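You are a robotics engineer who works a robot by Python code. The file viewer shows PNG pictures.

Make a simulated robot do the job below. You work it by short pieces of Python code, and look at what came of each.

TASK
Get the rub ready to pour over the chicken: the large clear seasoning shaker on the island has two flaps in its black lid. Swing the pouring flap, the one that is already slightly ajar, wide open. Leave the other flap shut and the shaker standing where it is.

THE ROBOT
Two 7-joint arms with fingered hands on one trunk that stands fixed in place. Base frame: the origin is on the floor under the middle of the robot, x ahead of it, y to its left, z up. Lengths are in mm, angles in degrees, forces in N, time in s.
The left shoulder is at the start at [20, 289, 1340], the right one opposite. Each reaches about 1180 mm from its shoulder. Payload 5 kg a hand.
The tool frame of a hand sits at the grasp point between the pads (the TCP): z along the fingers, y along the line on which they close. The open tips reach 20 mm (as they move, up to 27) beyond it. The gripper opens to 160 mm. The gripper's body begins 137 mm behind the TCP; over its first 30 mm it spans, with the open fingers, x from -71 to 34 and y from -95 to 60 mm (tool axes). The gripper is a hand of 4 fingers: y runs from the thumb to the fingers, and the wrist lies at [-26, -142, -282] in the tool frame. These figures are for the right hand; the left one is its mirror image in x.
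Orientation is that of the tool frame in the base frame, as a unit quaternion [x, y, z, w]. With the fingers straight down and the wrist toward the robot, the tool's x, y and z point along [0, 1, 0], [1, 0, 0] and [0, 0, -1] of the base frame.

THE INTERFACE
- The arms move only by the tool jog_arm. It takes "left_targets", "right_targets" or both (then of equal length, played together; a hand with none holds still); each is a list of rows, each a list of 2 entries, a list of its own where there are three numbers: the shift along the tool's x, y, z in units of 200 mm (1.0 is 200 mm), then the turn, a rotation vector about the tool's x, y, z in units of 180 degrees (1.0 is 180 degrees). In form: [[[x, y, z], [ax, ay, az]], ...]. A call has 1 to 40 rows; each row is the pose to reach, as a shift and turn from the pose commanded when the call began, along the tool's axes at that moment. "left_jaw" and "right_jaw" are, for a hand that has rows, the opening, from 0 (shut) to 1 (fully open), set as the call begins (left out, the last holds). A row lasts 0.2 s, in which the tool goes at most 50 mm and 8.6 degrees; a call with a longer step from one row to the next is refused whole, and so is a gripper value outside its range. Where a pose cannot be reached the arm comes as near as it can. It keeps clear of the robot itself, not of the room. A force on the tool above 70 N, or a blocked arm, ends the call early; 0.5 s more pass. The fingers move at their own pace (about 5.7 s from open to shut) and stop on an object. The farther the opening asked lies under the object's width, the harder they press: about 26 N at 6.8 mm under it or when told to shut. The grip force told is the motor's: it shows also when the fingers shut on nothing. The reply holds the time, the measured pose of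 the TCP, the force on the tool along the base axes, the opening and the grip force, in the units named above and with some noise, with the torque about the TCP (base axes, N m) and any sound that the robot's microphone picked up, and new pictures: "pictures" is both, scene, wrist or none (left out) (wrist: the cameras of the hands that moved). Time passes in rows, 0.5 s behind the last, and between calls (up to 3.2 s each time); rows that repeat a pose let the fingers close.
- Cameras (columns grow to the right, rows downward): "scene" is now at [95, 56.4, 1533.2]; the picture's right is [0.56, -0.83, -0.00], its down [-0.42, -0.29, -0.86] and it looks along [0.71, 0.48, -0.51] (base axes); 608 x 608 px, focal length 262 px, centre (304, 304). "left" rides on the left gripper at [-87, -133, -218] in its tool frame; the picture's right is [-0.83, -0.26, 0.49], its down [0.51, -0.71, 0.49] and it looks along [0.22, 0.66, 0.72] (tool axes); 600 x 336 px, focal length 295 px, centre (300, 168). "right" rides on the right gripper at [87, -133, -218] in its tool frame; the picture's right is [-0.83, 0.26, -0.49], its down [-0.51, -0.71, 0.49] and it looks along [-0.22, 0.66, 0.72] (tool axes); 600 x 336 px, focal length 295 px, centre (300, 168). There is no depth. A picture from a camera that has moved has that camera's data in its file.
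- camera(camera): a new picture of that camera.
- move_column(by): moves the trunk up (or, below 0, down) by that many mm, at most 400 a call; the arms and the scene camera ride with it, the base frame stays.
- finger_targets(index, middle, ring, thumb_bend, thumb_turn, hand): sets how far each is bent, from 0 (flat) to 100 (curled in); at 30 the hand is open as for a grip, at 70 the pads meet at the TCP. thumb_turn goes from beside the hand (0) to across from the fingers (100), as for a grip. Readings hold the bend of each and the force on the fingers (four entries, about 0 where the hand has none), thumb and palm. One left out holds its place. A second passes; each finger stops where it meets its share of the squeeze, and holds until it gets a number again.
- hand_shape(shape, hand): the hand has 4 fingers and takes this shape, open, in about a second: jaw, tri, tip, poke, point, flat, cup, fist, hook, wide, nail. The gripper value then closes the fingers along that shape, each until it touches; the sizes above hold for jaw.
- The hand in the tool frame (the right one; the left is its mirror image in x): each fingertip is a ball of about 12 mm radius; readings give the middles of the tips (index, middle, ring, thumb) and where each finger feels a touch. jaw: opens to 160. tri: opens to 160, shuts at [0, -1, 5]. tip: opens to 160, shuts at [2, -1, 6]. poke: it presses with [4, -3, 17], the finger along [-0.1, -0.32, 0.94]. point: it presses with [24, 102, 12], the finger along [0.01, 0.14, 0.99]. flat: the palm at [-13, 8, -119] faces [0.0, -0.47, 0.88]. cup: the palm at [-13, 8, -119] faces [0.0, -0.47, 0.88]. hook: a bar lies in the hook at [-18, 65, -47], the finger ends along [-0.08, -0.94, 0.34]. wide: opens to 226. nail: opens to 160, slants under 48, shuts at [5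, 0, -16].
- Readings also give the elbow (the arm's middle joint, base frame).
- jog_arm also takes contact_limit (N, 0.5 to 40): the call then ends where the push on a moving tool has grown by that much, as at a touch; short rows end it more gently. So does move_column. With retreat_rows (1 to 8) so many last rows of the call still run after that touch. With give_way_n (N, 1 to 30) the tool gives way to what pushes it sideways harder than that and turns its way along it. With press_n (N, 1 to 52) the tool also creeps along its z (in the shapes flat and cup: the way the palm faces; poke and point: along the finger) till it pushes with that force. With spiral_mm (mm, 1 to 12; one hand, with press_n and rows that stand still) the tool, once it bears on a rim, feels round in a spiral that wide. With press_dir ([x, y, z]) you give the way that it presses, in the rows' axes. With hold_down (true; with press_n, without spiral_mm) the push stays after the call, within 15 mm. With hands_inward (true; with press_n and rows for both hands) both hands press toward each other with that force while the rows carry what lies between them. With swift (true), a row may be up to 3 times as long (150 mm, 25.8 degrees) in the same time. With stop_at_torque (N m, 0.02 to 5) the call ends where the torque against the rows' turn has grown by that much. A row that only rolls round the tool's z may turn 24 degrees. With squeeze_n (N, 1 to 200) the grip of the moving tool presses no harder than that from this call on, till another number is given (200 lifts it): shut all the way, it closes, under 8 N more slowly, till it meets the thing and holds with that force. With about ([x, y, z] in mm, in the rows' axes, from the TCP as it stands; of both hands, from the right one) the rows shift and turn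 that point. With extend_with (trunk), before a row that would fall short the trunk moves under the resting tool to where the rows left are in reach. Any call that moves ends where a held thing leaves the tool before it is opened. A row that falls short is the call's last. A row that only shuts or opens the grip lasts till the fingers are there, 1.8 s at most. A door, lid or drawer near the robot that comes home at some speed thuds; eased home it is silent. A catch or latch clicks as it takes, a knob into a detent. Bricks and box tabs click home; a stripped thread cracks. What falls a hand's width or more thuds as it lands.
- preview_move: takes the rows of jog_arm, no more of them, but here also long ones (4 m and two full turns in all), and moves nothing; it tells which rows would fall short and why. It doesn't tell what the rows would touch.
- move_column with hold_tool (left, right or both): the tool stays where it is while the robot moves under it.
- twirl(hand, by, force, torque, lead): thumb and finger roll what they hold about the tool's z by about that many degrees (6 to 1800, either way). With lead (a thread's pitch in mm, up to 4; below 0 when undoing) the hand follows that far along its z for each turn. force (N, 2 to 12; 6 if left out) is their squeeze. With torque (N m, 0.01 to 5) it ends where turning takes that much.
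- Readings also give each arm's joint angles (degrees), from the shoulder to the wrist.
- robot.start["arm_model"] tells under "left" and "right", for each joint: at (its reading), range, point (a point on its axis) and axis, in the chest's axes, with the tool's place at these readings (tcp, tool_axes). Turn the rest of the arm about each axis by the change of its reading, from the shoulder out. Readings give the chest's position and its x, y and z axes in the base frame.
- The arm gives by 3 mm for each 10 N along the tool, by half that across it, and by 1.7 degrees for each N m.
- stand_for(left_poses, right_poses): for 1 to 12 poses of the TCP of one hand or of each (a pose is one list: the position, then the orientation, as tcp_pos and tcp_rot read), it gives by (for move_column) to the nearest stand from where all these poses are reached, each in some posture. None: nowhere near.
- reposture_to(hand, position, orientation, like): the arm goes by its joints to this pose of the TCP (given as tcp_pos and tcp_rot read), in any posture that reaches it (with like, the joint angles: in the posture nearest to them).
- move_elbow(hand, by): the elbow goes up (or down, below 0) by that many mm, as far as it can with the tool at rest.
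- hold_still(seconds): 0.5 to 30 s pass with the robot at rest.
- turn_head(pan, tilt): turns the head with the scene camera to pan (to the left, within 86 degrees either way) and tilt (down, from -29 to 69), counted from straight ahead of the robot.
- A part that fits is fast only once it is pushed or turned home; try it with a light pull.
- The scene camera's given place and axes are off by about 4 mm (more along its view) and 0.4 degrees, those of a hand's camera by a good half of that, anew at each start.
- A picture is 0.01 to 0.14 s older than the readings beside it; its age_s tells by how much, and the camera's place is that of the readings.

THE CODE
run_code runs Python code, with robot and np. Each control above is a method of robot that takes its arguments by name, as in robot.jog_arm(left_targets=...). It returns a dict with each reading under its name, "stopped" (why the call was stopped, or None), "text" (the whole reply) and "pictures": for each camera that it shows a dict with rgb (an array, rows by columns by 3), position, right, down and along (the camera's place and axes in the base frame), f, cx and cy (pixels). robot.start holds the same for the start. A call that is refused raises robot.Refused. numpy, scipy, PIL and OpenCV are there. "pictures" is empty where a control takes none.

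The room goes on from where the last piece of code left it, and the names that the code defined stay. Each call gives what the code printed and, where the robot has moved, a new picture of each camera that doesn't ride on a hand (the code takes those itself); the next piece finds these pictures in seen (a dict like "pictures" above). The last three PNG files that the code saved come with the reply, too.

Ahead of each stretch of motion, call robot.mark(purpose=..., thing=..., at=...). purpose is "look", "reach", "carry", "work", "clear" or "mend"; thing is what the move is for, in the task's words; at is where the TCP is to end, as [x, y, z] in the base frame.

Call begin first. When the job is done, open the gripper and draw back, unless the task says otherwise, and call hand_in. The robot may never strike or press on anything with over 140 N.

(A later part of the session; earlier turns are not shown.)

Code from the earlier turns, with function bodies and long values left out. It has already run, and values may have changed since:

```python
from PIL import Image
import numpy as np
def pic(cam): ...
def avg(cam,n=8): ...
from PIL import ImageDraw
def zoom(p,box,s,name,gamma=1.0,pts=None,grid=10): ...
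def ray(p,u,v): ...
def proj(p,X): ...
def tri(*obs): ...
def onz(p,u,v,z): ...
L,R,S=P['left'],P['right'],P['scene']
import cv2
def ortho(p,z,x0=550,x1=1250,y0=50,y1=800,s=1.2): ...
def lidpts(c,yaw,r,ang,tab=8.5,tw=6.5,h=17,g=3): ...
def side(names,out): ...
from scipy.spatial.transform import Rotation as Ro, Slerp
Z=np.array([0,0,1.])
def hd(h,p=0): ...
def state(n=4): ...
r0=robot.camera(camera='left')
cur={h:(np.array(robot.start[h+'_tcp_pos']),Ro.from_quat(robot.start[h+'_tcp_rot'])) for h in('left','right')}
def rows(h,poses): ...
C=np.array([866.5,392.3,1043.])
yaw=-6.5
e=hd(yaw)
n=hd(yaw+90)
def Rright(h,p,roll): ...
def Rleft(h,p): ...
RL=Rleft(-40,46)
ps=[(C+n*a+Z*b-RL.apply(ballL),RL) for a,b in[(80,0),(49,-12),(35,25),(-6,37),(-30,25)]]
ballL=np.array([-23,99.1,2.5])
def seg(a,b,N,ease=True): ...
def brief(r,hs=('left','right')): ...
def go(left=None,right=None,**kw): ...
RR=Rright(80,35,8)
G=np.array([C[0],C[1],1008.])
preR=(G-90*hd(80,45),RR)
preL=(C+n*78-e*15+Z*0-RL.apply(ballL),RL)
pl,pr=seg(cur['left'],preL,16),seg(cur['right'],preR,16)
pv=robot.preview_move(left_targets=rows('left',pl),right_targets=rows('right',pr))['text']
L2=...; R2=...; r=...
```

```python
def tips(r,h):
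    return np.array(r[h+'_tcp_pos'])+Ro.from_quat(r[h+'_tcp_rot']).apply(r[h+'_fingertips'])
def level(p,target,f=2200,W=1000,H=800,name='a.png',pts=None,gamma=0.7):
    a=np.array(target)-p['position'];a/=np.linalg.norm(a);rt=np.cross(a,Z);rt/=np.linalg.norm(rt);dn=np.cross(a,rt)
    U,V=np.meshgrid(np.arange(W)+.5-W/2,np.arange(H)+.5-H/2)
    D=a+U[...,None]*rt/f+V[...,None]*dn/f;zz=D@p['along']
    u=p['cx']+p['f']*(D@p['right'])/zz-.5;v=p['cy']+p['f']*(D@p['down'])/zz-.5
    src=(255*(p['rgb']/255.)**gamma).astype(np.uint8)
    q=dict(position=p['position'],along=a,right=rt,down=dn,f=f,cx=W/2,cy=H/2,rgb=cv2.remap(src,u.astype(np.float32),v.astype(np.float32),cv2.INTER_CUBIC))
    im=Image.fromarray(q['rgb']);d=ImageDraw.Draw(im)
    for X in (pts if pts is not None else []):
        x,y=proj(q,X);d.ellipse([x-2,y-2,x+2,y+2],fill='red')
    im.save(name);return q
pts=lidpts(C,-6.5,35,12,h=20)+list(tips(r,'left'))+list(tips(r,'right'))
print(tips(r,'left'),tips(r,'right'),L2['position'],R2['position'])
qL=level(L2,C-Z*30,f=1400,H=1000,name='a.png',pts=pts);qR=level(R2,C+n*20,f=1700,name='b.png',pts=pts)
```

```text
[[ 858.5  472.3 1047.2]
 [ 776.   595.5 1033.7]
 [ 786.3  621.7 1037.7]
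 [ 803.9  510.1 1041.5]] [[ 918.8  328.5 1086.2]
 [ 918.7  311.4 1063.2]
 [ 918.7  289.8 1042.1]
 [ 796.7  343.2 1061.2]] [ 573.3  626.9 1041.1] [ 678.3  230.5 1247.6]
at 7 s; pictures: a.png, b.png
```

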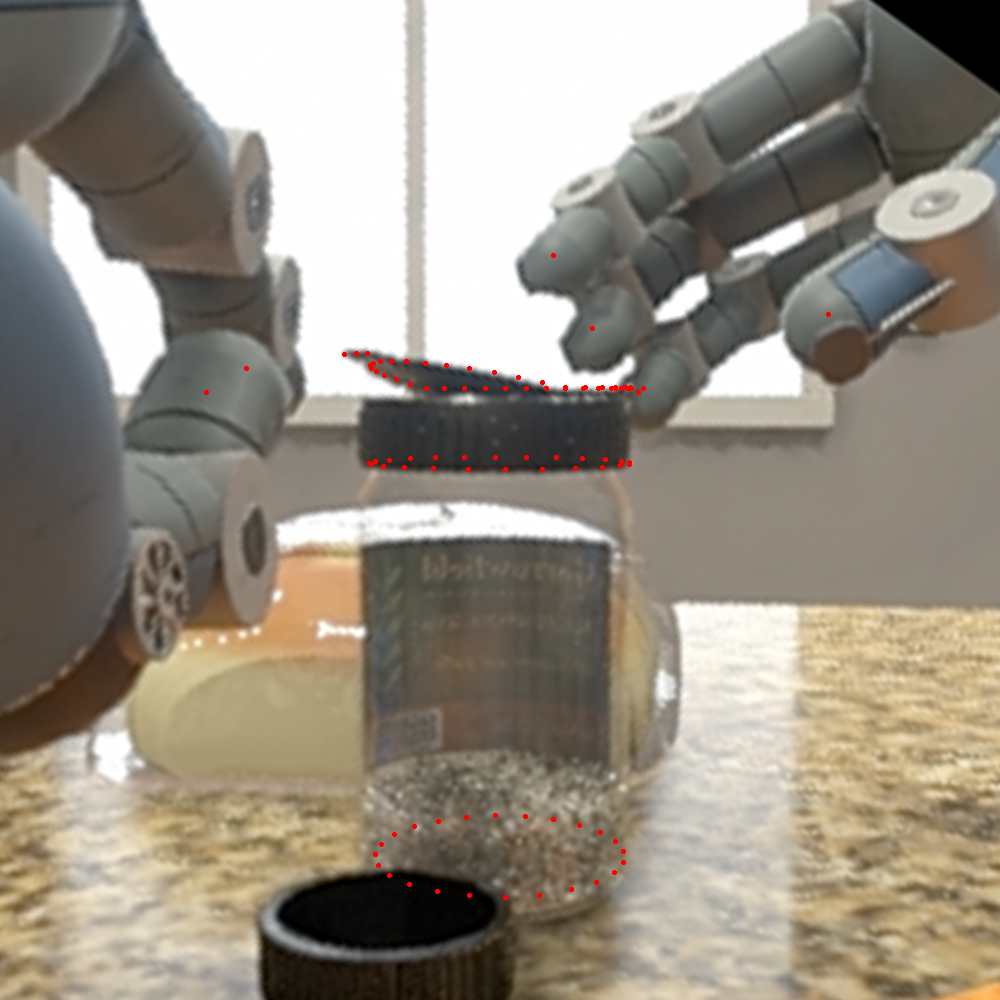

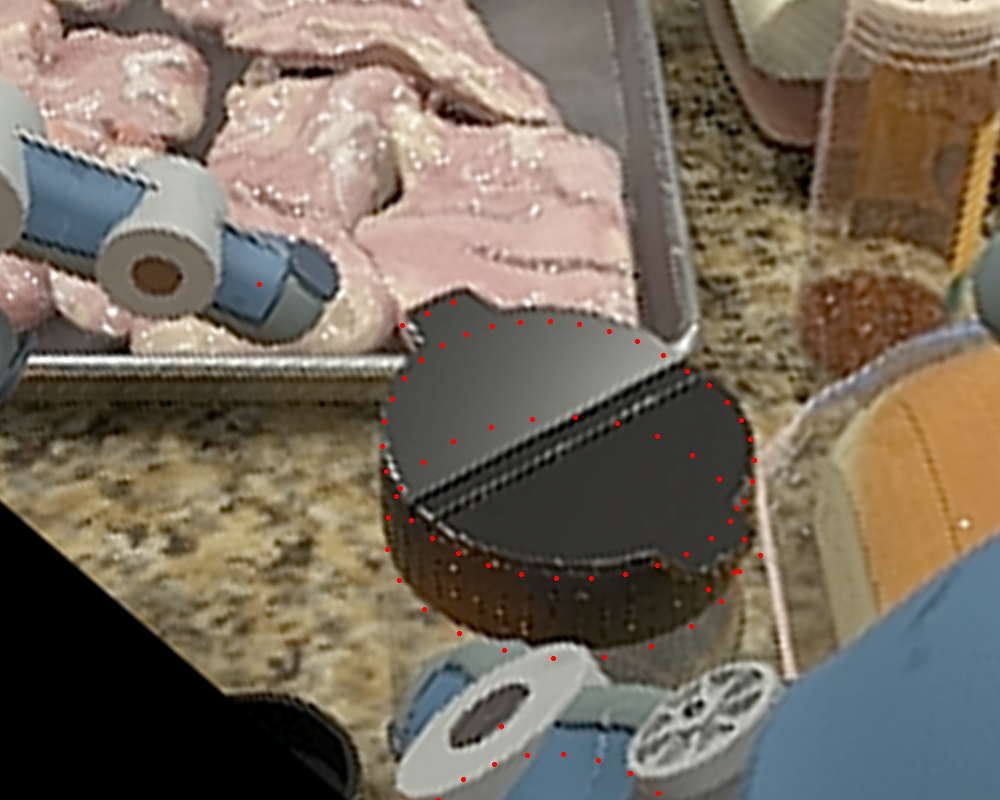

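```python
C=np.array([868,394,1043.])
nb=np.array([0.69,-0.72,0]);tb=np.array([0.72,0.69,0])
for name,p,uvs in[('R2 hl',qR,[(762,490),(790,670)]),('R2 bread',qR,[(815,510),(835,630),(870,600)]),('R hl',R,[(144.5,45),(156.5,86)]),('L hl',L,[(362,90),(379,90),(425,90)])]:
    for z in(915,930,945,960,975):
        print(name,z,[(round((onz(p,u,v,z)-C)@tb),round((onz(p,u,v,z)-C)@nb)) for u,v in uvs])
G=np.array([868,394,1007.])
for t in G+RR.apply([[10,62,6],[-18.6,62,6],[-48,62.6,0.6],[-48,75,-25],[-48,85,-55]]): print(t,round((t-C)@tb),round((t-C)@nb))
# flap sim
def flap_pts(th):
    P_=[(35*np.cos(t),35*np.sin(t)) for t in np.radians(np.arange(6,175,3))]+[(s,y) for s in np.linspace(-7,7,8) for y in np.linspace(10,43,20)]+[(s,y) for s in np.linspace(-30,30,31) for y in np.linspace(4,34,16) if s*s+y*y<35**2]
    P_=np.array(P_);t=np.radians(th);f=n*np.cos(t)+Z*np.sin(t);N=-n*np.sin(t)+Z*np.cos(t)
    return n*3-Z*1+P_[:,:1]*e+(P_[:,1:]-3)*f-N,N
def sim(path,back,rad=11,th=12):
    out=[]
    for B in path:
        eff=None
        while th<180:
            F,N=flap_pts(th);s=np.clip((F-B)@back,0,50);D=F-B-s[:,None]*back;d=np.linalg.norm(D,axis=1);i=d.argmin()
            if d[i]>=rad:break
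            eff=round(D[i]@N/d[i],2);th+=0.5
        S_=B+np.arange(0,50,2)[:,None]*back;rr=np.hypot(S_[:,0],S_[:,1])
        cl=np.hypot(np.maximum(rr-36,0),np.maximum(S_[:,2]+2,0)).min()-rad
        out.append((round(B@n),round(B[2]),th,eff,round(cl,1)))
    return out
back=-RL.apply([-0.01,0.14,0.99])
for e0 in(0,-8,-14):
    print(e0)
    for o in sim([e*e0+n*a+Z*b for a,b in[(49,-12),(49,-6),(49,-3),(48.5,0),(47.5,4),(45.5,8),(42,13),(37,19),(30,25),(20,31),(10,33),(0,32),(-10,29)]],back):print('  ',o)
```

```text
R2 hl 915 [(133, 66), (61, 64)]
R2 hl 930 [(116, 62), (47, 61)]
R2 hl 945 [(99, 59), (33, 57)]
R2 hl 960 [(82, 55), (19, 54)]
R2 hl 975 [(64, 51), (5, 50)]
R2 bread 915 [(124, 80), (76, 78), (87, 90)]
R2 bread 930 [(108, 76), (61, 74), (72, 85)]
R2 bread 945 [(91, 72), (46, 70), (57, 80)]
R2 bread 960 [(74, 68), (32, 66), (42, 76)]
R2 bread 975 [(57, 63), (17, 62), (26, 71)]
R hl 915 [(100, 67), (-15, 66)]
R hl 930 [(83, 62), (-29, 62)]
R hl 945 [(66, 57), (-42, 57)]
R hl 960 [(49, 53), (-56, 52)]
R hl 975 [(31, 48), (-69, 47)]
L hl 915 [(133, 66), (88, 65), (-17, 65)]
L hl 930 [(122, 52), (79, 52), (-23, 52)]
L hl 945 [(111, 39), (69, 39), (-30, 39)]
L hl 960 [(101, 26), (60, 26), (-36, 26)]
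L hl 975 [(90, 13), (50, 13), (-42, 13)]
[ 929.7  393.9 1020.3] 44 43
[930.  377.2 997.1] 33 55
[929.8 355.6 976.4] 18 70
[936.2 333.2 992.7] 7 91
[ 939.4  307.7 1011.1] -8 111
0
   (49, -12, 12, None, np.float64(2.0))
   (49, -6, 12, None, np.float64(2.0))
   (49, -3, 12.5, np.float64(0.75), np.float64(2.0))
   (48, 0, 16.5, np.float64(0.78), np.float64(1.7))
   (48, 4, 22.0, np.float64(0.83), np.float64(2.0))
   (46, 8, 29.0, np.float64(0.9), np.float64(2.8))
   (42, 13, 38.0, np.float64(0.96), np.float64(5.2))
   (37, 19, 49.0, np.float64(1.0), np.float64(10.0))
   (30, 25, 62.5, np.float64(0.99), np.float64(16.0))
   (20, 31, 81.5, np.float64(0.99), np.float64(22.0))
   (10, 33, 99.0, np.float64(1.0), np.float64(24.0))
   (0, 32, 116.5, np.float64(1.0), np.float64(23.0))
   (-10, 29, 135.0, np.float64(1.0), np.float64(20.0))
-8
   (49, -12, 12, None, np.float64(2.6))
   (49, -6, 12, None, np.float64(2.6))
   (49, -3, 12, None, np.float64(2.6))
   (48, 0, 16.0, np.float64(0.86), np.float64(2.3))
   (48, 4, 21.5, np.float64(0.9), np.float64(2.6))
   (46, 8, 28.0, np.float64(0.94), np.float64(3.3))
   (42, 13, 37.0, np.float64(0.97), np.float64(5.5))
   (37, 19, 48.5, np.float64(0.99), np.float64(10.1))
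   (30, 25, 62.5, np.float64(0.99), np.float64(16.0))
   (20, 31, 81.5, np.float64(0.99), np.float64(22.0))
   (10, 33, 98.5, np.float64(1.0), np.float64(24.0))
   (0, 32, 116.5, np.float64(1.0), np.float64(23.0))
   (-10, 29, 135.0, np.float64(1.0), np.float64(20.0))
-14
   (49, -12, 12, None, np.float64(4.0))
   (49, -6, 12, None, np.float64(4.0))
   (49, -3, 12, None, np.float64(4.0))
   (48, 0, 12, None, np.float64(3.6))
   (48, 4, 17.5, np.float64(0.67), np.float64(3.8))
   (46, 8, 24.5, np.float64(0.74), np.float64(4.3))
   (42, 13, 33.0, np.float64(0.76), np.float64(6.1))
   (37, 19, 44.5, np.float64(0.76), np.float64(10.3))
   (30, 25, 59.0, np.float64(0.78), np.float64(16.0))
   (20, 31, 79.5, np.float64(0.88), np.float64(22.0))
   (10, 33, 98.0, np.float64(0.95), np.float64(24.0))
   (0, 32, 116.5, np.float64(0.98), np.float64(23.0))
   (-10, 29, 135.0, np.float64(0.99), np.float64(20.0))
at 7 s; pictures: none, as the robot has not moved
```

```python
RR2=Rright(72,45,8);G=np.array([867.3,393,1022.]);RL2=Rleft(-52,44)
def bez(a,m,b,N):
    s=Slerp([0,1],Ro.concatenate([a[1],b[1]]));out=[]
    for i in range(1,N+1):
        t=i/N;t=t*t*(3-2*t)
        out.append(((1-t)**2*a[0]+2*t*(1-t)*m+t*t*b[0],s(1-(1-t)**2)))
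    return out
pr=bez(cur['right'],np.array([861,374,1054.]),(G,RR2),10)
def lpose(a,b,e0,Rr): return (C+n*a+Z*b+e*e0-Rr.apply(ballL),Rr)
ballL=np.array([-23.7,100.2,0.])
pl=seg(cur['left'],lpose(64,-10,-8,RL2),10)
pv=robot.preview_move(left_targets=rows('left',pl),right_targets=rows('right',pr))['text'];print(pv,pl[-1][0])
if pv.startswith('every'):
    robot.mark(purpose='reach',thing='seasoning shaker',at=G.tolist())
    r=go(pl,pr,right_jaw=0.56)
    L3,R3=avg('left'),avg('right')
    pts=lidpts(C,-6.5,35.5,12,tab=7.5,h=21)+list(tips(r,'left'))+list(tips(r,'right'))
    print(tips(r,'left'),tips(r,'right'))
    qL=level(L3,C-Z*30,f=1400,H=1000,name='a.png',pts=pts);qR=level(R3,C+n*20,f=1300,name='b.png',pts=pts)
```

```text
every row is in reach
left fingertips at the last pose, as now bent (base frame): [[867.0, 458.0, 1035.0], [811.0, 595.0, 1017.0], [826.0, 619.0, 1020.0], [820.0, 507.0, 1026.0]]
right fingertips at the last pose, as now bent (base frame): [[929.0, 385.0, 1035.0], [925.0, 364.0, 1015.0], [920.0, 339.0, 999.0], [809.0, 415.0, 1011.0]] [843.1 527.9 960.9]
t 9.3 stopped None []
left {'tcp_pos': [841.4, 530.3, 961.8], 'tcp_rot': [0.871, 0.295, 0.123, 0.373], 'force': [0.0, 0.2, 0.6], 'ft_torque': [-0.02, -0.02, 0.04], 'finger_gap': 0.0, 'grasp_force': 0.0, 'finger forces': [0.0, 0.1, 0.1, 0.1, 0.1, 0.0], 'fingertips': [[-23.7, 100.2, -0.1], [17.3, -11.4, -89.7], [44.0, -15.1, -98.9], [-28.7, 47.9, -42.1]], 'joint angles': [67.2, 34.8, 43.3, 0.2, 53.9, -87.4, -108.8], 'elbow': [360.6, 525.1, 1167.4]}
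right {'tcp_pos': [869.6, 394.5, 1023.8], 'tcp_rot': [0.729, 0.564, 0.346, -0.173], 'force': [0.3, -0.5, 0.0], 'ft_torque': [0.02, 0.01, -0.01], 'finger_gap': 89.4, 'grasp_force': 0.1, 'finger forces': [0.0, 0.0, 0.0, 0.0, 0.0, 0.0], 'fingertips': [[9.6, 56.3, 5.8], [-19.8, 57.2, 6.5], [-48.3, 57.8, -0.2], [0.8, -58.8, 5.7]], 'joint angles': [92.4, -21.7, 56.0, 46.8, 43.3, 36.3, -35.6], 'elbow': [427.1, -95.1, 1334.9]}
[[ 864.8  461.1 1034.4]
 [ 811.4  598.8 1015.5]
 [ 827.1  622.3 1019. ]
 [ 820.5  511.  1025.7]] [[ 925.7  387.9 1034.2]
 [ 923.1  367.4 1013.3]
 [ 918.1  342.9  998.1]
 [ 816.   416.6 1012.2]]
at 9 s; pictures: scene, a.png, b.png
```

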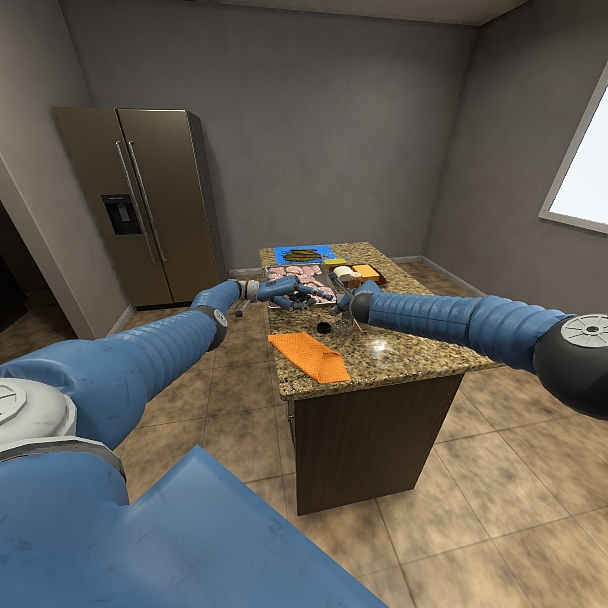

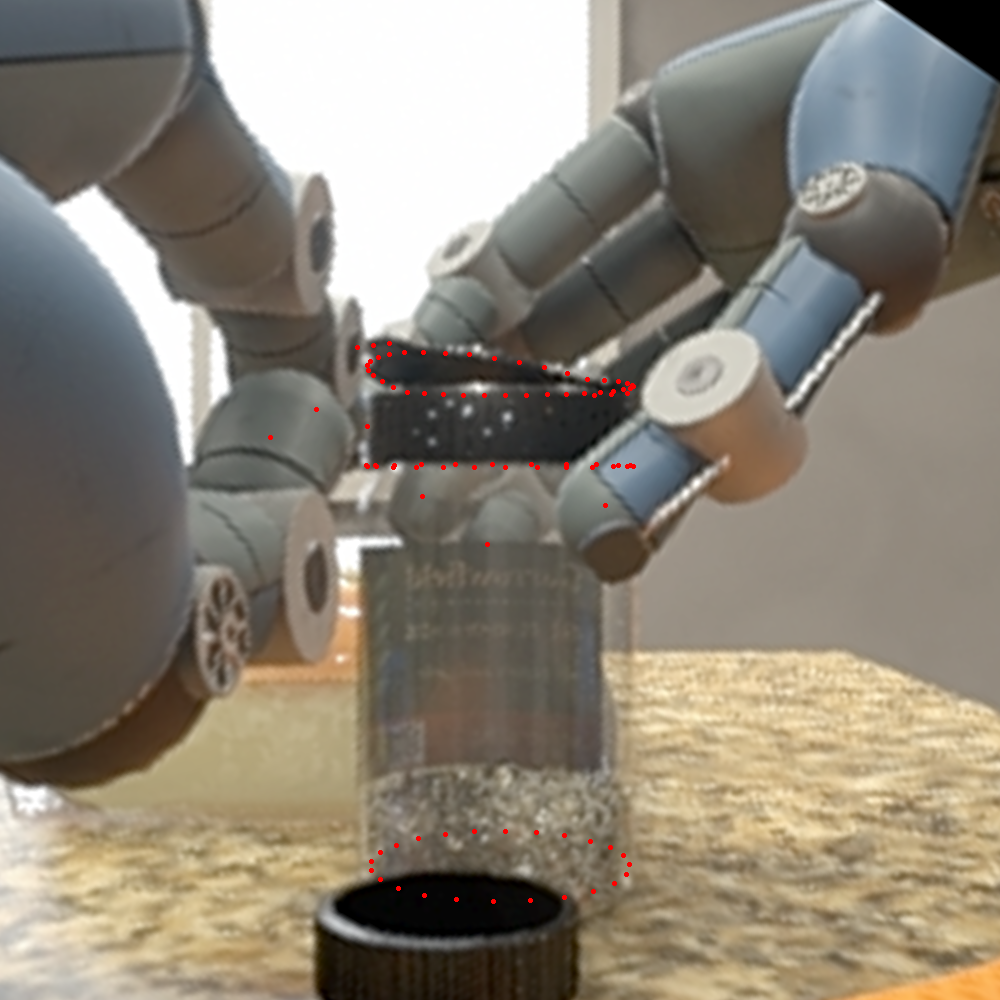

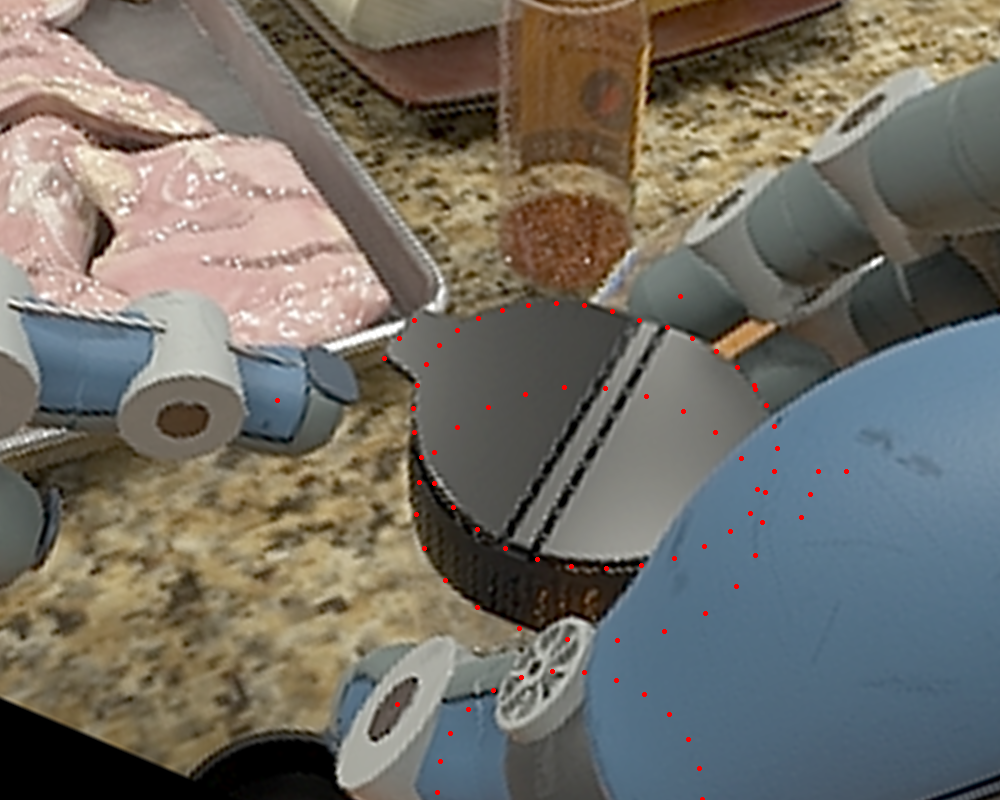

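```python
robot.mark(purpose='reach',thing='seasoning shaker',at=G.tolist())
r=go(None,[cur['right']]*4,right_jaw=0.37,squeeze_n=7)
print(r['text'])
def look(th=12):
    global Lc,Rc,qL,qR
    Lc,Rc=avg('left'),avg('right')
    pts=lidpts(C,yaw,35.5,th,tab=7.5,h=21)+list(tips(r,'left'))+list(tips(r,'right'))
    B=tips(r,'left')[0]-C;print('ball e,n,z',np.array([B@e,B@n,B[2]]))
    qL=level(Lc,[868,394,1013],f=1400,H=1000,name='a.png',pts=pts);qR=level(Rc,[870.3,413.9,1043],f=1300,name='b.png',pts=pts)
look()
```

```text
t 11.8 stopped None ['right_touch: [[8.8, 35.8, 3.0], [-17.1, 34.1, 6.7], -, [-2.5, -38.7, 6.4]]']
left {'tcp_pos': [844.3, 533.2, 968.2], 'tcp_rot': [0.87, 0.295, 0.129, 0.374], 'force': [1.6, 2.9, 5.1], 'ft_torque': [0.31, 0.39, -0.28], 'finger_gap': 153.4, 'grasp_force': 0.1, 'finger forces': [0.0, 0.0, 0.1, 0.1, 0.1, 0.0], 'fingertips': [[-23.8, 101.6, -1.4], [17.3, -11.4, -89.7], [44.7, -14.8, -99.5], [-28.7, 47.9, -42.1]], 'joint angles': [68.3, 35.8, 43.2, 2.2, 53.9, -87.1, -109.9], 'elbow': [358.2, 530.5, 1177.1]}
right {'tcp_pos': [867.2, 392.8, 1024.2], 'tcp_rot': [0.729, 0.564, 0.347, -0.173], 'force': [1.1, -1.5, 0.0], 'ft_torque': [0.05, 0.12, 0.13], 'finger_gap': 66.8, 'grasp_force': 7.2, 'finger forces': [4.2, 1.7, 0.0, 0.0, 5.4, 0.0], 'fingertips': [[11.1, 45.0, 6.9], [-19.5, 45.0, 6.0], [-48.0, 39.6, 0.0], [0.0, -48.0, 3.2]], 'joint angles': [92.6, -21.5, 56.1, 47.5, 43.0, 36.6, -35.0], 'elbow': [426.1, -96.8, 1337.1]}
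time_s: 11.8
left_tcp_pos: [844.3, 533.2, 968.2]
left_tcp_rot: [0.87, 0.295, 0.129, 0.374]
left_force: [1.6, 2.9, 5.1]
left_mean force: [-0.08, 0.23, -0.23]
left_ft_torque: [0.31, 0.39, -0.28]
left_finger_gap: 153.4
left_grasp_force: 0.1
left_shape: point
left_bend: [28.0, 100.0, 100.0, 100.0, 87.0]
left_finger forces: [0.0, 0.0, 0.1, 0.1, 0.1, 0.0]
left_fingertips: [[-23.8, 101.6, -1.4], [17.3, -11.4, -89.7], [44.7, -14.8, -99.5], [-28.7, 47.9, -42.1]]
left_joint angles: [68.3, 35.8, 43.2, 2.2, 53.9, -87.1, -109.9]
left_elbow: [358.2, 530.5, 1177.1]
right_tcp_pos: [867.2, 392.8, 1024.2]
right_tcp_rot: [0.729, 0.564, 0.347, -0.173]
right_force: [1.1, -1.5, 0.0]
right_mean force: [0.11, -0.38, 0.14]
right_ft_torque: [0.05, 0.12, 0.13]
right_finger_gap: 66.8
right_grasp_force: 7.2
right_shape: jaw
right_bend: [54.0, 54.0, 57.0, 53.0, 100.0]
right_finger forces: [4.2, 1.7, 0.0, 0.0, 5.4, 0.0]
right_fingertips: [[11.1, 45.0, 6.9], [-19.5, 45.0, 6.0], [-48.0, 39.6, 0.0], [0.0, -48.0, 3.2]]
right_touch: [[8.8, 35.8, 3.0], [-17.1, 34.1, 6.7], -, [-2.5, -38.7, 6.4]]
right_joint angles: [92.6, -21.5, 56.1, 47.5, 43.0, 36.6, -35.0]
right_elbow: [426.1, -96.8, 1337.1]
right joints allow a turn about the tool's z of: [10.0, -40.0]
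trunk travel left (down, up): [-341.0, 349.0]
chest position: [11.8, 6.7, 1338.9]
chest axes: [[1.0, 0.0002, -0.0095], [-0.0003, 1.0, -0.0051], [0.0095, 0.0051, 0.9999]]
head pan, tilt: [34.1, 30.5]
ball e,n,z [-8.8 69.4 -0.1]
at 12 s; pictures: scene, a.png, b.png
```

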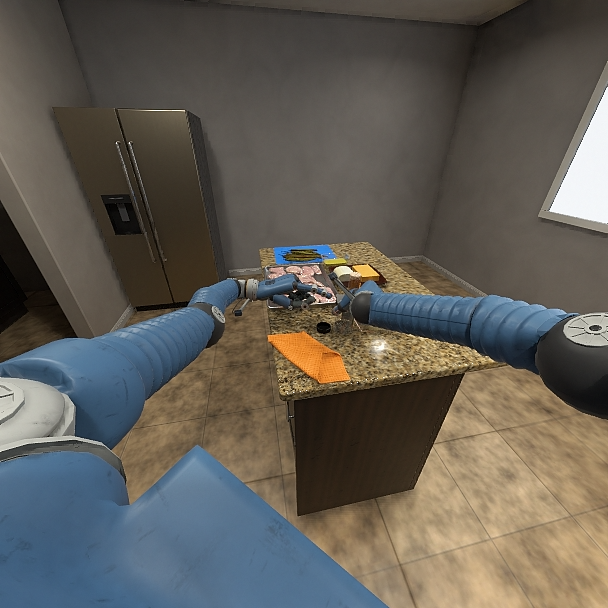

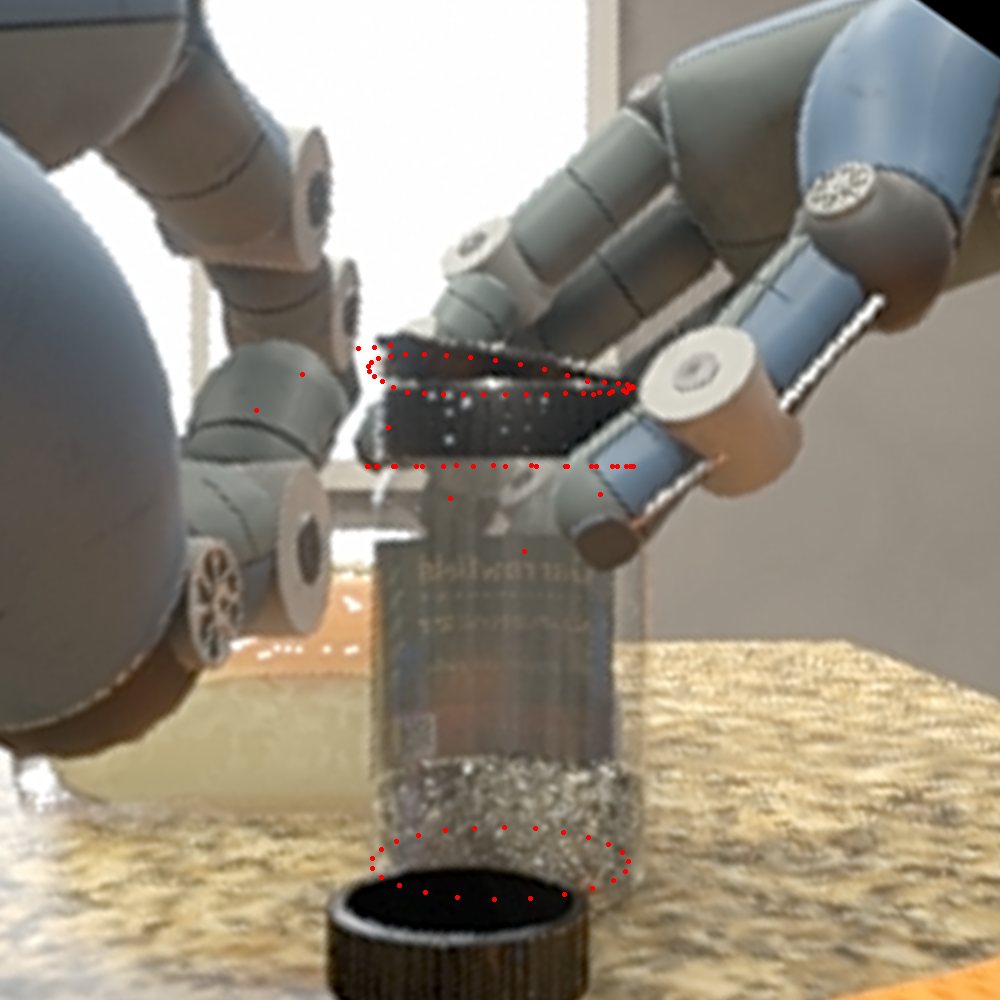

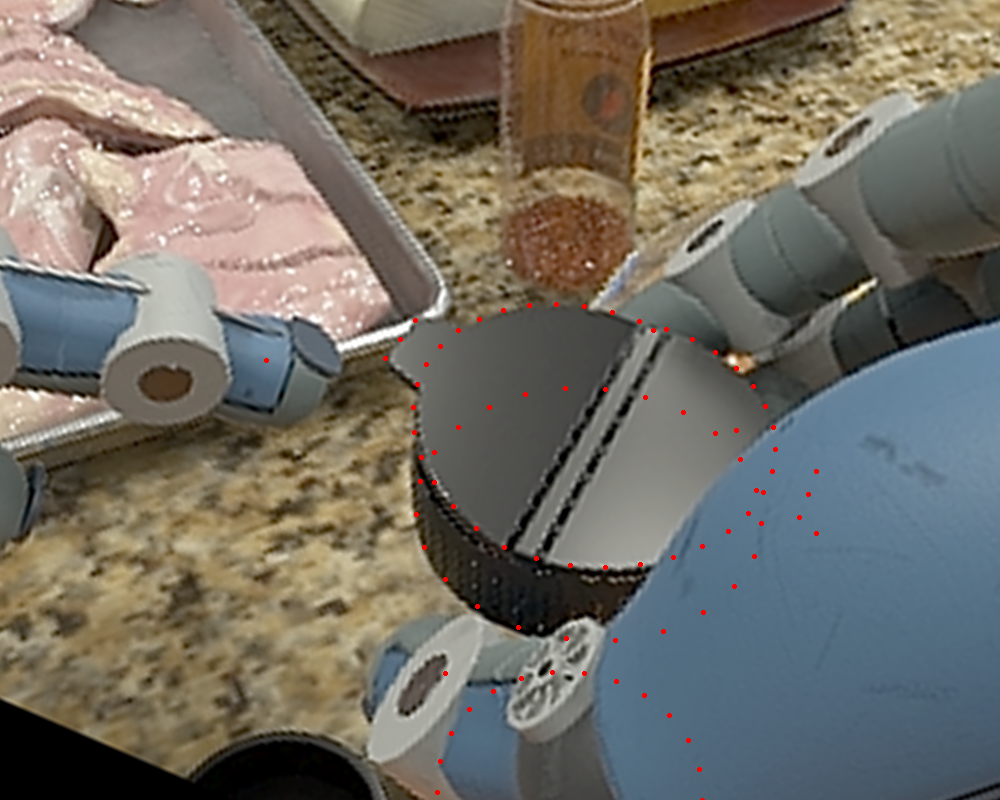

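```python
print(robot.preview_move(left_targets=[[[0,0,0],[0,0,0]]],right_targets=[[[0,0,0],[0,0,0]]])['text'])
for h in('left','right'):print(h,cur[h][0]+cur[h][1].apply(r[h+'_fingertips']),'\nmeas',tips(r,h))
for i in range(3):
    q=robot.camera(camera='left');print(q['text'],q['taken'],q['pictures']['left']['position'],q['pictures']['left']['age_s'])
print(L3['position'],Lc['position'])
look()
```

```text
every row is in reach
left fingertips at the last pose, as now bent (base frame): [[864.0, 457.0, 1037.0], [808.0, 594.0, 1018.0], [823.0, 618.0, 1021.0], [819.0, 506.0, 1027.0]]
right fingertips at the last pose, as now bent (base frame): [[913.0, 391.0, 1033.0], [909.0, 369.0, 1013.0], [899.0, 347.0, 996.0], [822.0, 410.0, 1014.0]]
left [[ 867.2  458.5 1035. ]
 [ 812.2  595.7 1015. ]
 [ 827.9  620.  1019.4]
 [ 822.3  507.9 1024.6]] 
meas [[ 867.1  464.  1042.9]
 [ 813.4  601.5 1021.6]
 [ 829.3  625.7 1026. ]
 [ 822.8  513.7 1031.8]]
right [[ 913.2  391.5 1031.2]
 [ 909.1  369.4 1010.4]
 [ 898.6  347.1  993.9]
 [ 823.1  409.7 1013.1]] 
meas [[ 913.1  391.4 1033.4]
 [ 909.1  369.3 1012.6]
 [ 898.6  347.1  996.1]
 [ 823.   409.4 1015.3]]
taken  [ 622.5  677.3 1020.9] 0.025
taken  [ 622.5  677.3 1020.9] 0.025
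taken  [ 622.5  677.3 1020.9] 0.025
[ 622.2  674.1 1017.4] [ 622.5  677.3 1020.9]
ball e,n,z [-8.8 69.4 -0.1]
at 12 s; pictures: scene, a.png, b.png
```

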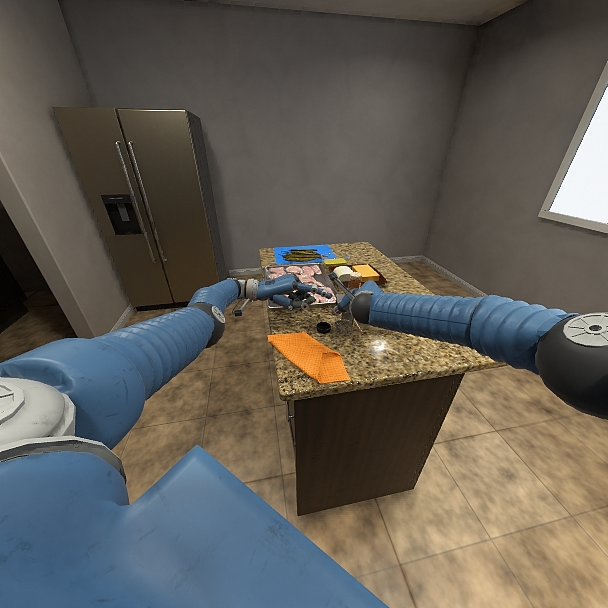

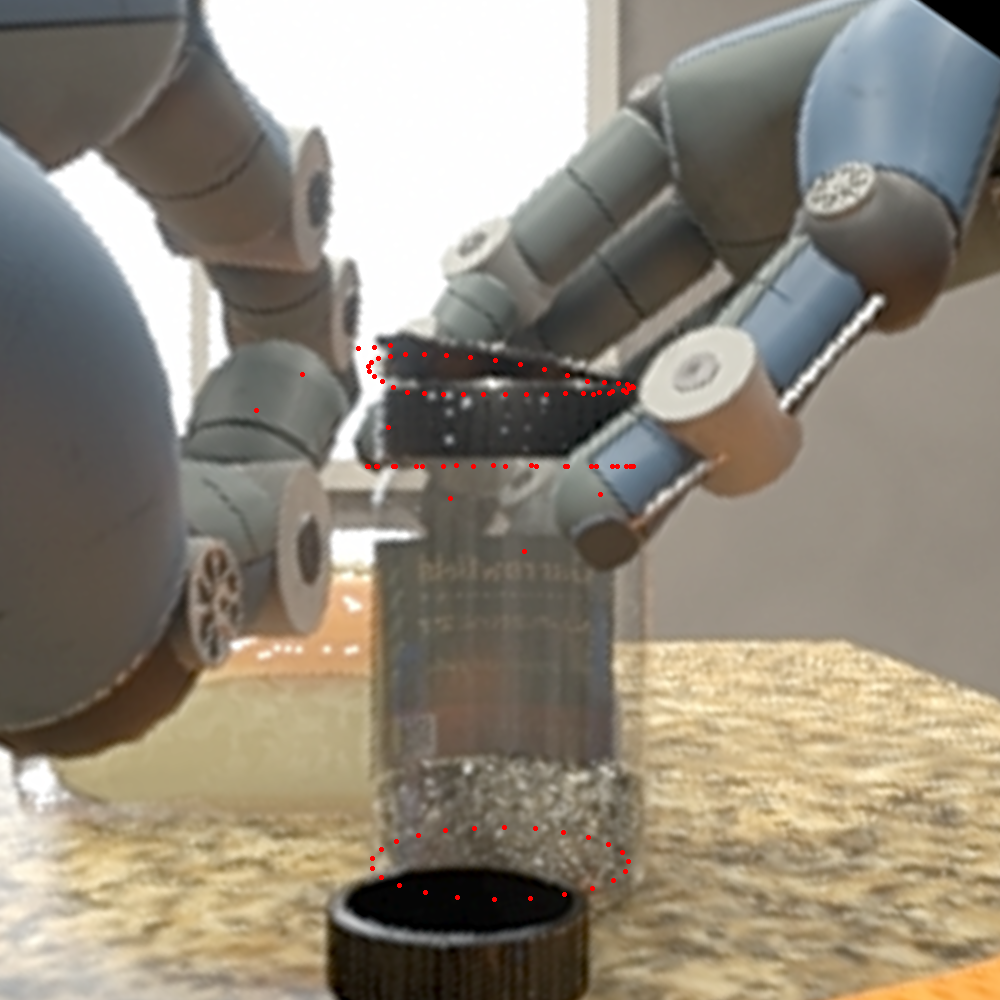

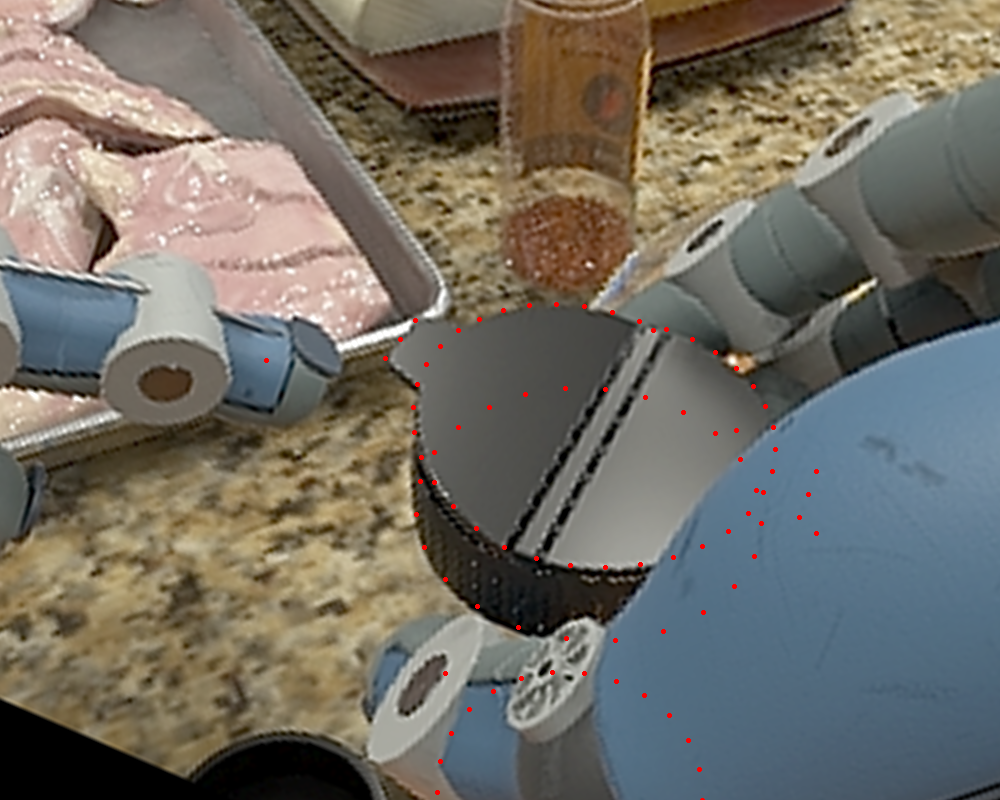

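```python
cur['left']=(cur['left'][0]+[-3.7,-1.7,2.2],cur['left'][1]);cur['right']=(cur['right'][0]+[0,0,2.1],cur['right'][1])
C=np.array([867.7,393,1043.]);ballL=np.array([-23.8,101.3,-1.])
RL3=Rleft(-42,45)
pl=seg(cur['left'],lpose(53,-12,-8,RL3),8)
pv=robot.preview_move(left_targets=rows('left',pl))['text'];print(pv)
robot.mark(purpose='reach',thing='pouring flap',at=pl[-1][0].tolist())
r=go(pl);print(cur['left'][0]);look()
```

```text
every row is in reach
left fingertips at the last pose, as now bent (base frame): [[866.0, 447.0, 1031.0], [787.0, 572.0, 1015.0], [798.0, 598.0, 1018.0], [813.0, 487.0, 1022.0]]
t 14.6 stopped None ['right_touch: [[9.5, 35.0, 3.5], [-16.4, 33.5, 4.9], -, [-2.8, -39.4, 8.0]]']
left {'tcp_pos': [828.1, 511.6, 959.4], 'tcp_rot': [0.843, 0.376, 0.158, 0.351], 'force': [-0.6, -0.3, 0.0], 'ft_torque': [-0.02, 0.01, -0.03], 'finger_gap': 153.4, 'grasp_force': 0.1, 'finger forces': [0.1, 0.0, 0.0, 0.0, 0.0, 0.0], 'fingertips': [[-23.8, 99.5, -0.7], [17.3, -11.4, -89.7], [43.9, -14.8, -99.2], [-28.7, 47.9, -42.1]], 'joint angles': [90.0, 55.7, 41.7, 58.0, 51.6, -55.2, -133.7], 'elbow': [292.3, 644.9, 1315.4]}
right {'tcp_pos': [866.7, 393.0, 1024.7], 'tcp_rot': [0.729, 0.563, 0.346, -0.175], 'force': [0.4, 0.3, 3.6], 'ft_torque': [0.07, 0.16, 0.02], 'finger_gap': 65.7, 'grasp_force': 7.5, 'finger forces': [3.6, 2.0, 0.0, 0.0, 6.5, 0.0], 'fingertips': [[11.2, 43.8, 7.3], [-18.8, 43.1, 5.8], [-48.0, 39.6, 0.0], [1.5, -48.7, 4.8]], 'joint angles': [92.5, -21.4, 56.1, 47.2, 43.4, 36.4, -35.4], 'elbow': [427.2, -98.2, 1335.8]}
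[829.  511.7 958.7]
ball e,n,z [-10.   53.6 -12.5]
at 15 s; pictures: scene, a.png, b.png
```

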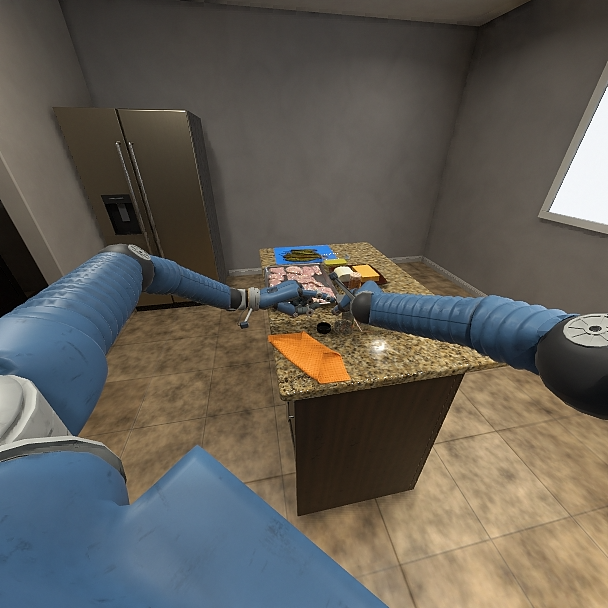

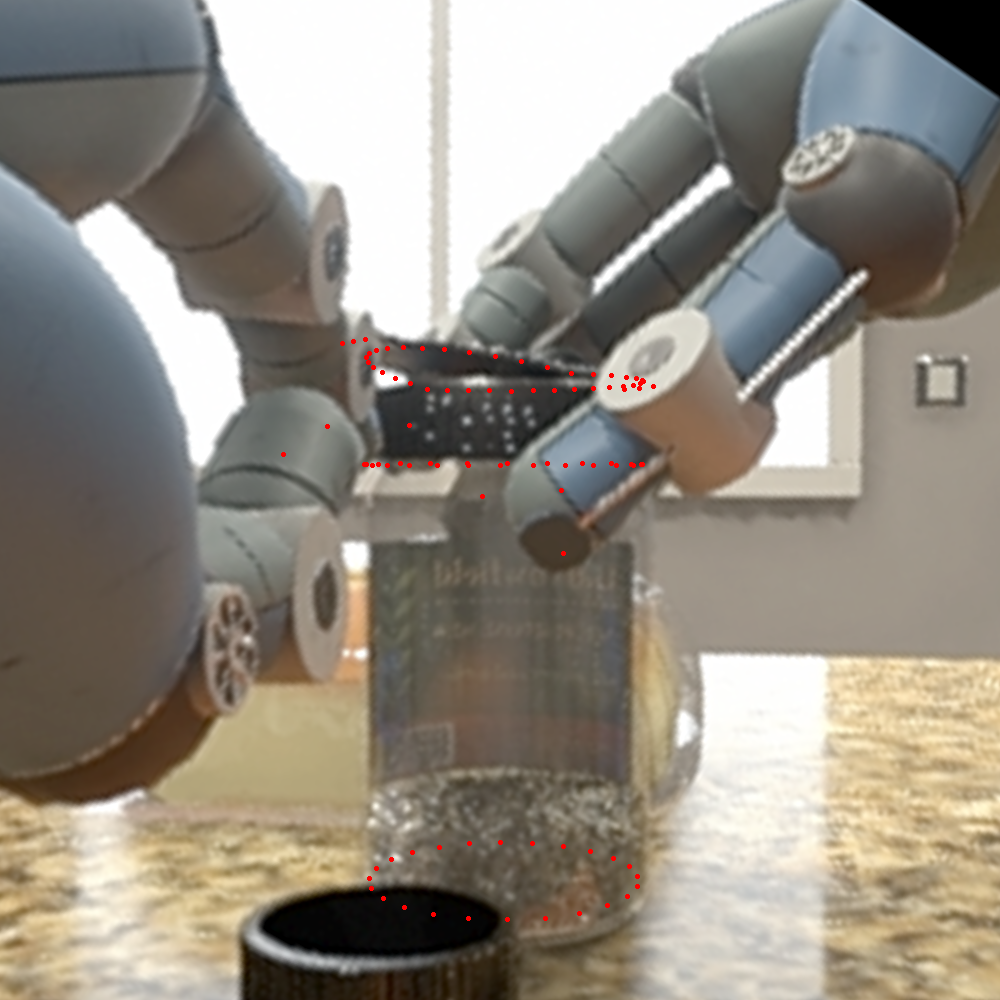

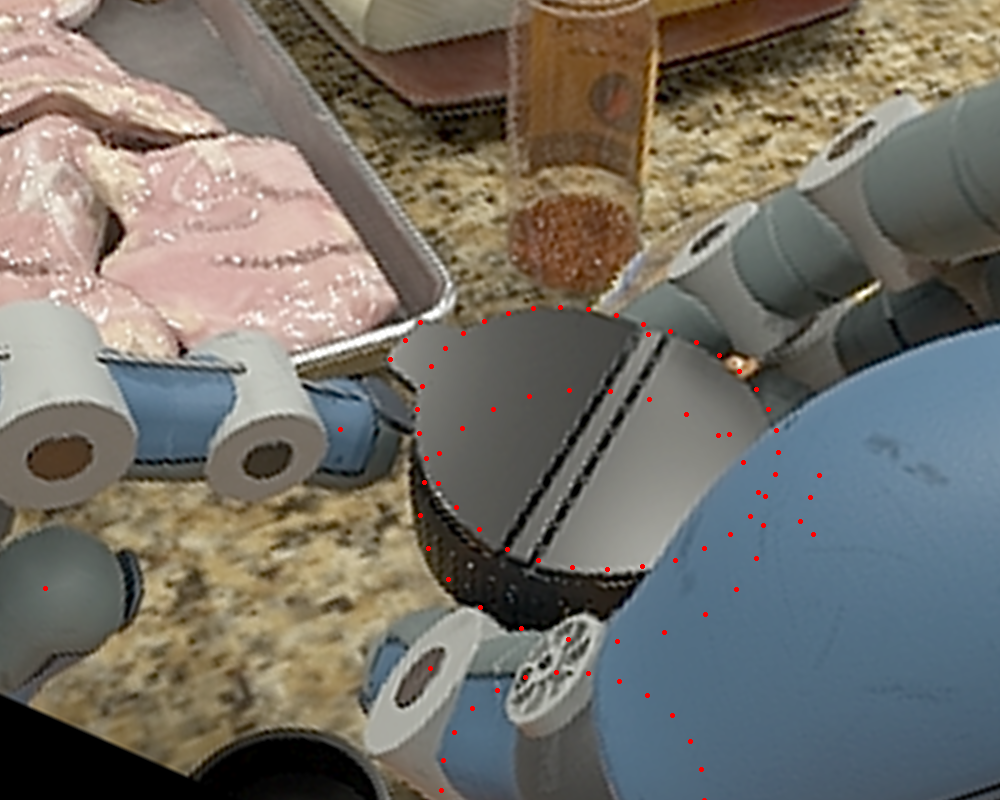

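```python
C=np.array([866.9,392.8,1043.3]);ballL=np.array([-23.8,99.5,-0.7])
cur['left']=(cur['left'][0]+[-0.6,0,0.5],cur['left'][1])
path=[(52,-11.5),(50,-9),(49,-6),(48.5,-2.5),(47.8,1),(46.3,5),(44,9),(41,13),(37.5,17.5),(33.5,21.5),(29,25),(24,28),(19,30.5),(14,32),(10,32.5)]
pl=[lpose(a,b,-7,Rleft(-42-8*np.clip((i-4)/10,0,1),45)) for i,(a,b) in enumerate(path)]
pv=robot.preview_move(left_targets=rows('left',pl))['text'];print(pv)
if pv.startswith('every'):
    robot.mark(purpose='work',thing='pouring flap',at=pl[-1][0].tolist())
    r=go(pl,contact_limit=7);look(98)
```

```text
every row is in reach
left fingertips at the last pose, as now bent (base frame): [[863.0, 403.0, 1075.0], [802.0, 538.0, 1060.0], [817.0, 562.0, 1064.0], [816.0, 450.0, 1068.0]]
t 18.2 stopped None ['right_touch: [[8.9, 34.9, 2.0], [-18.2, 34.4, 5.7], -, [-3.4, -39.1, 7.8]]']
left {'tcp_pos': [834.4, 472.6, 1004.6], 'tcp_rot': [0.867, 0.318, 0.133, 0.361], 'force': [-0.7, -0.3, 0.4], 'ft_torque': [0.0, 0.01, 0.02], 'finger_gap': 153.4, 'grasp_force': 0.0, 'finger forces': [0.1, 0.0, 0.1, 0.0, 0.0, 0.1], 'fingertips': [[-23.0, 99.5, 1.0], [17.3, -11.4, -89.7], [43.9, -14.8, -99.2], [-28.7, 47.9, -42.1]], 'joint angles': [94.2, 52.4, 39.7, 55.6, 46.0, -60.0, -127.2], 'elbow': [309.5, 633.7, 1335.6]}
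right {'tcp_pos': [866.8, 393.0, 1024.7], 'tcp_rot': [0.731, 0.563, 0.345, -0.175], 'force': [-0.2, 0.6, 3.8], 'ft_torque': [0.0, 0.13, -0.03], 'finger_gap': 65.8, 'grasp_force': 6.8, 'finger forces': [3.9, 2.8, 0.0, 0.0, 6.9, 0.0], 'fingertips': [[11.2, 43.8, 7.3], [-20.1, 44.3, 6.4], [-48.0, 39.6, 0.0], [1.0, -49.4, 4.3]], 'joint angles': [92.5, -21.5, 56.1, 47.2, 43.5, 36.4, -35.5], 'elbow': [426.1, -98.9, 1337.2]}
ball e,n,z [-5.5 10.3 31.2]
at 18 s; pictures: scene, a.png, b.png
```

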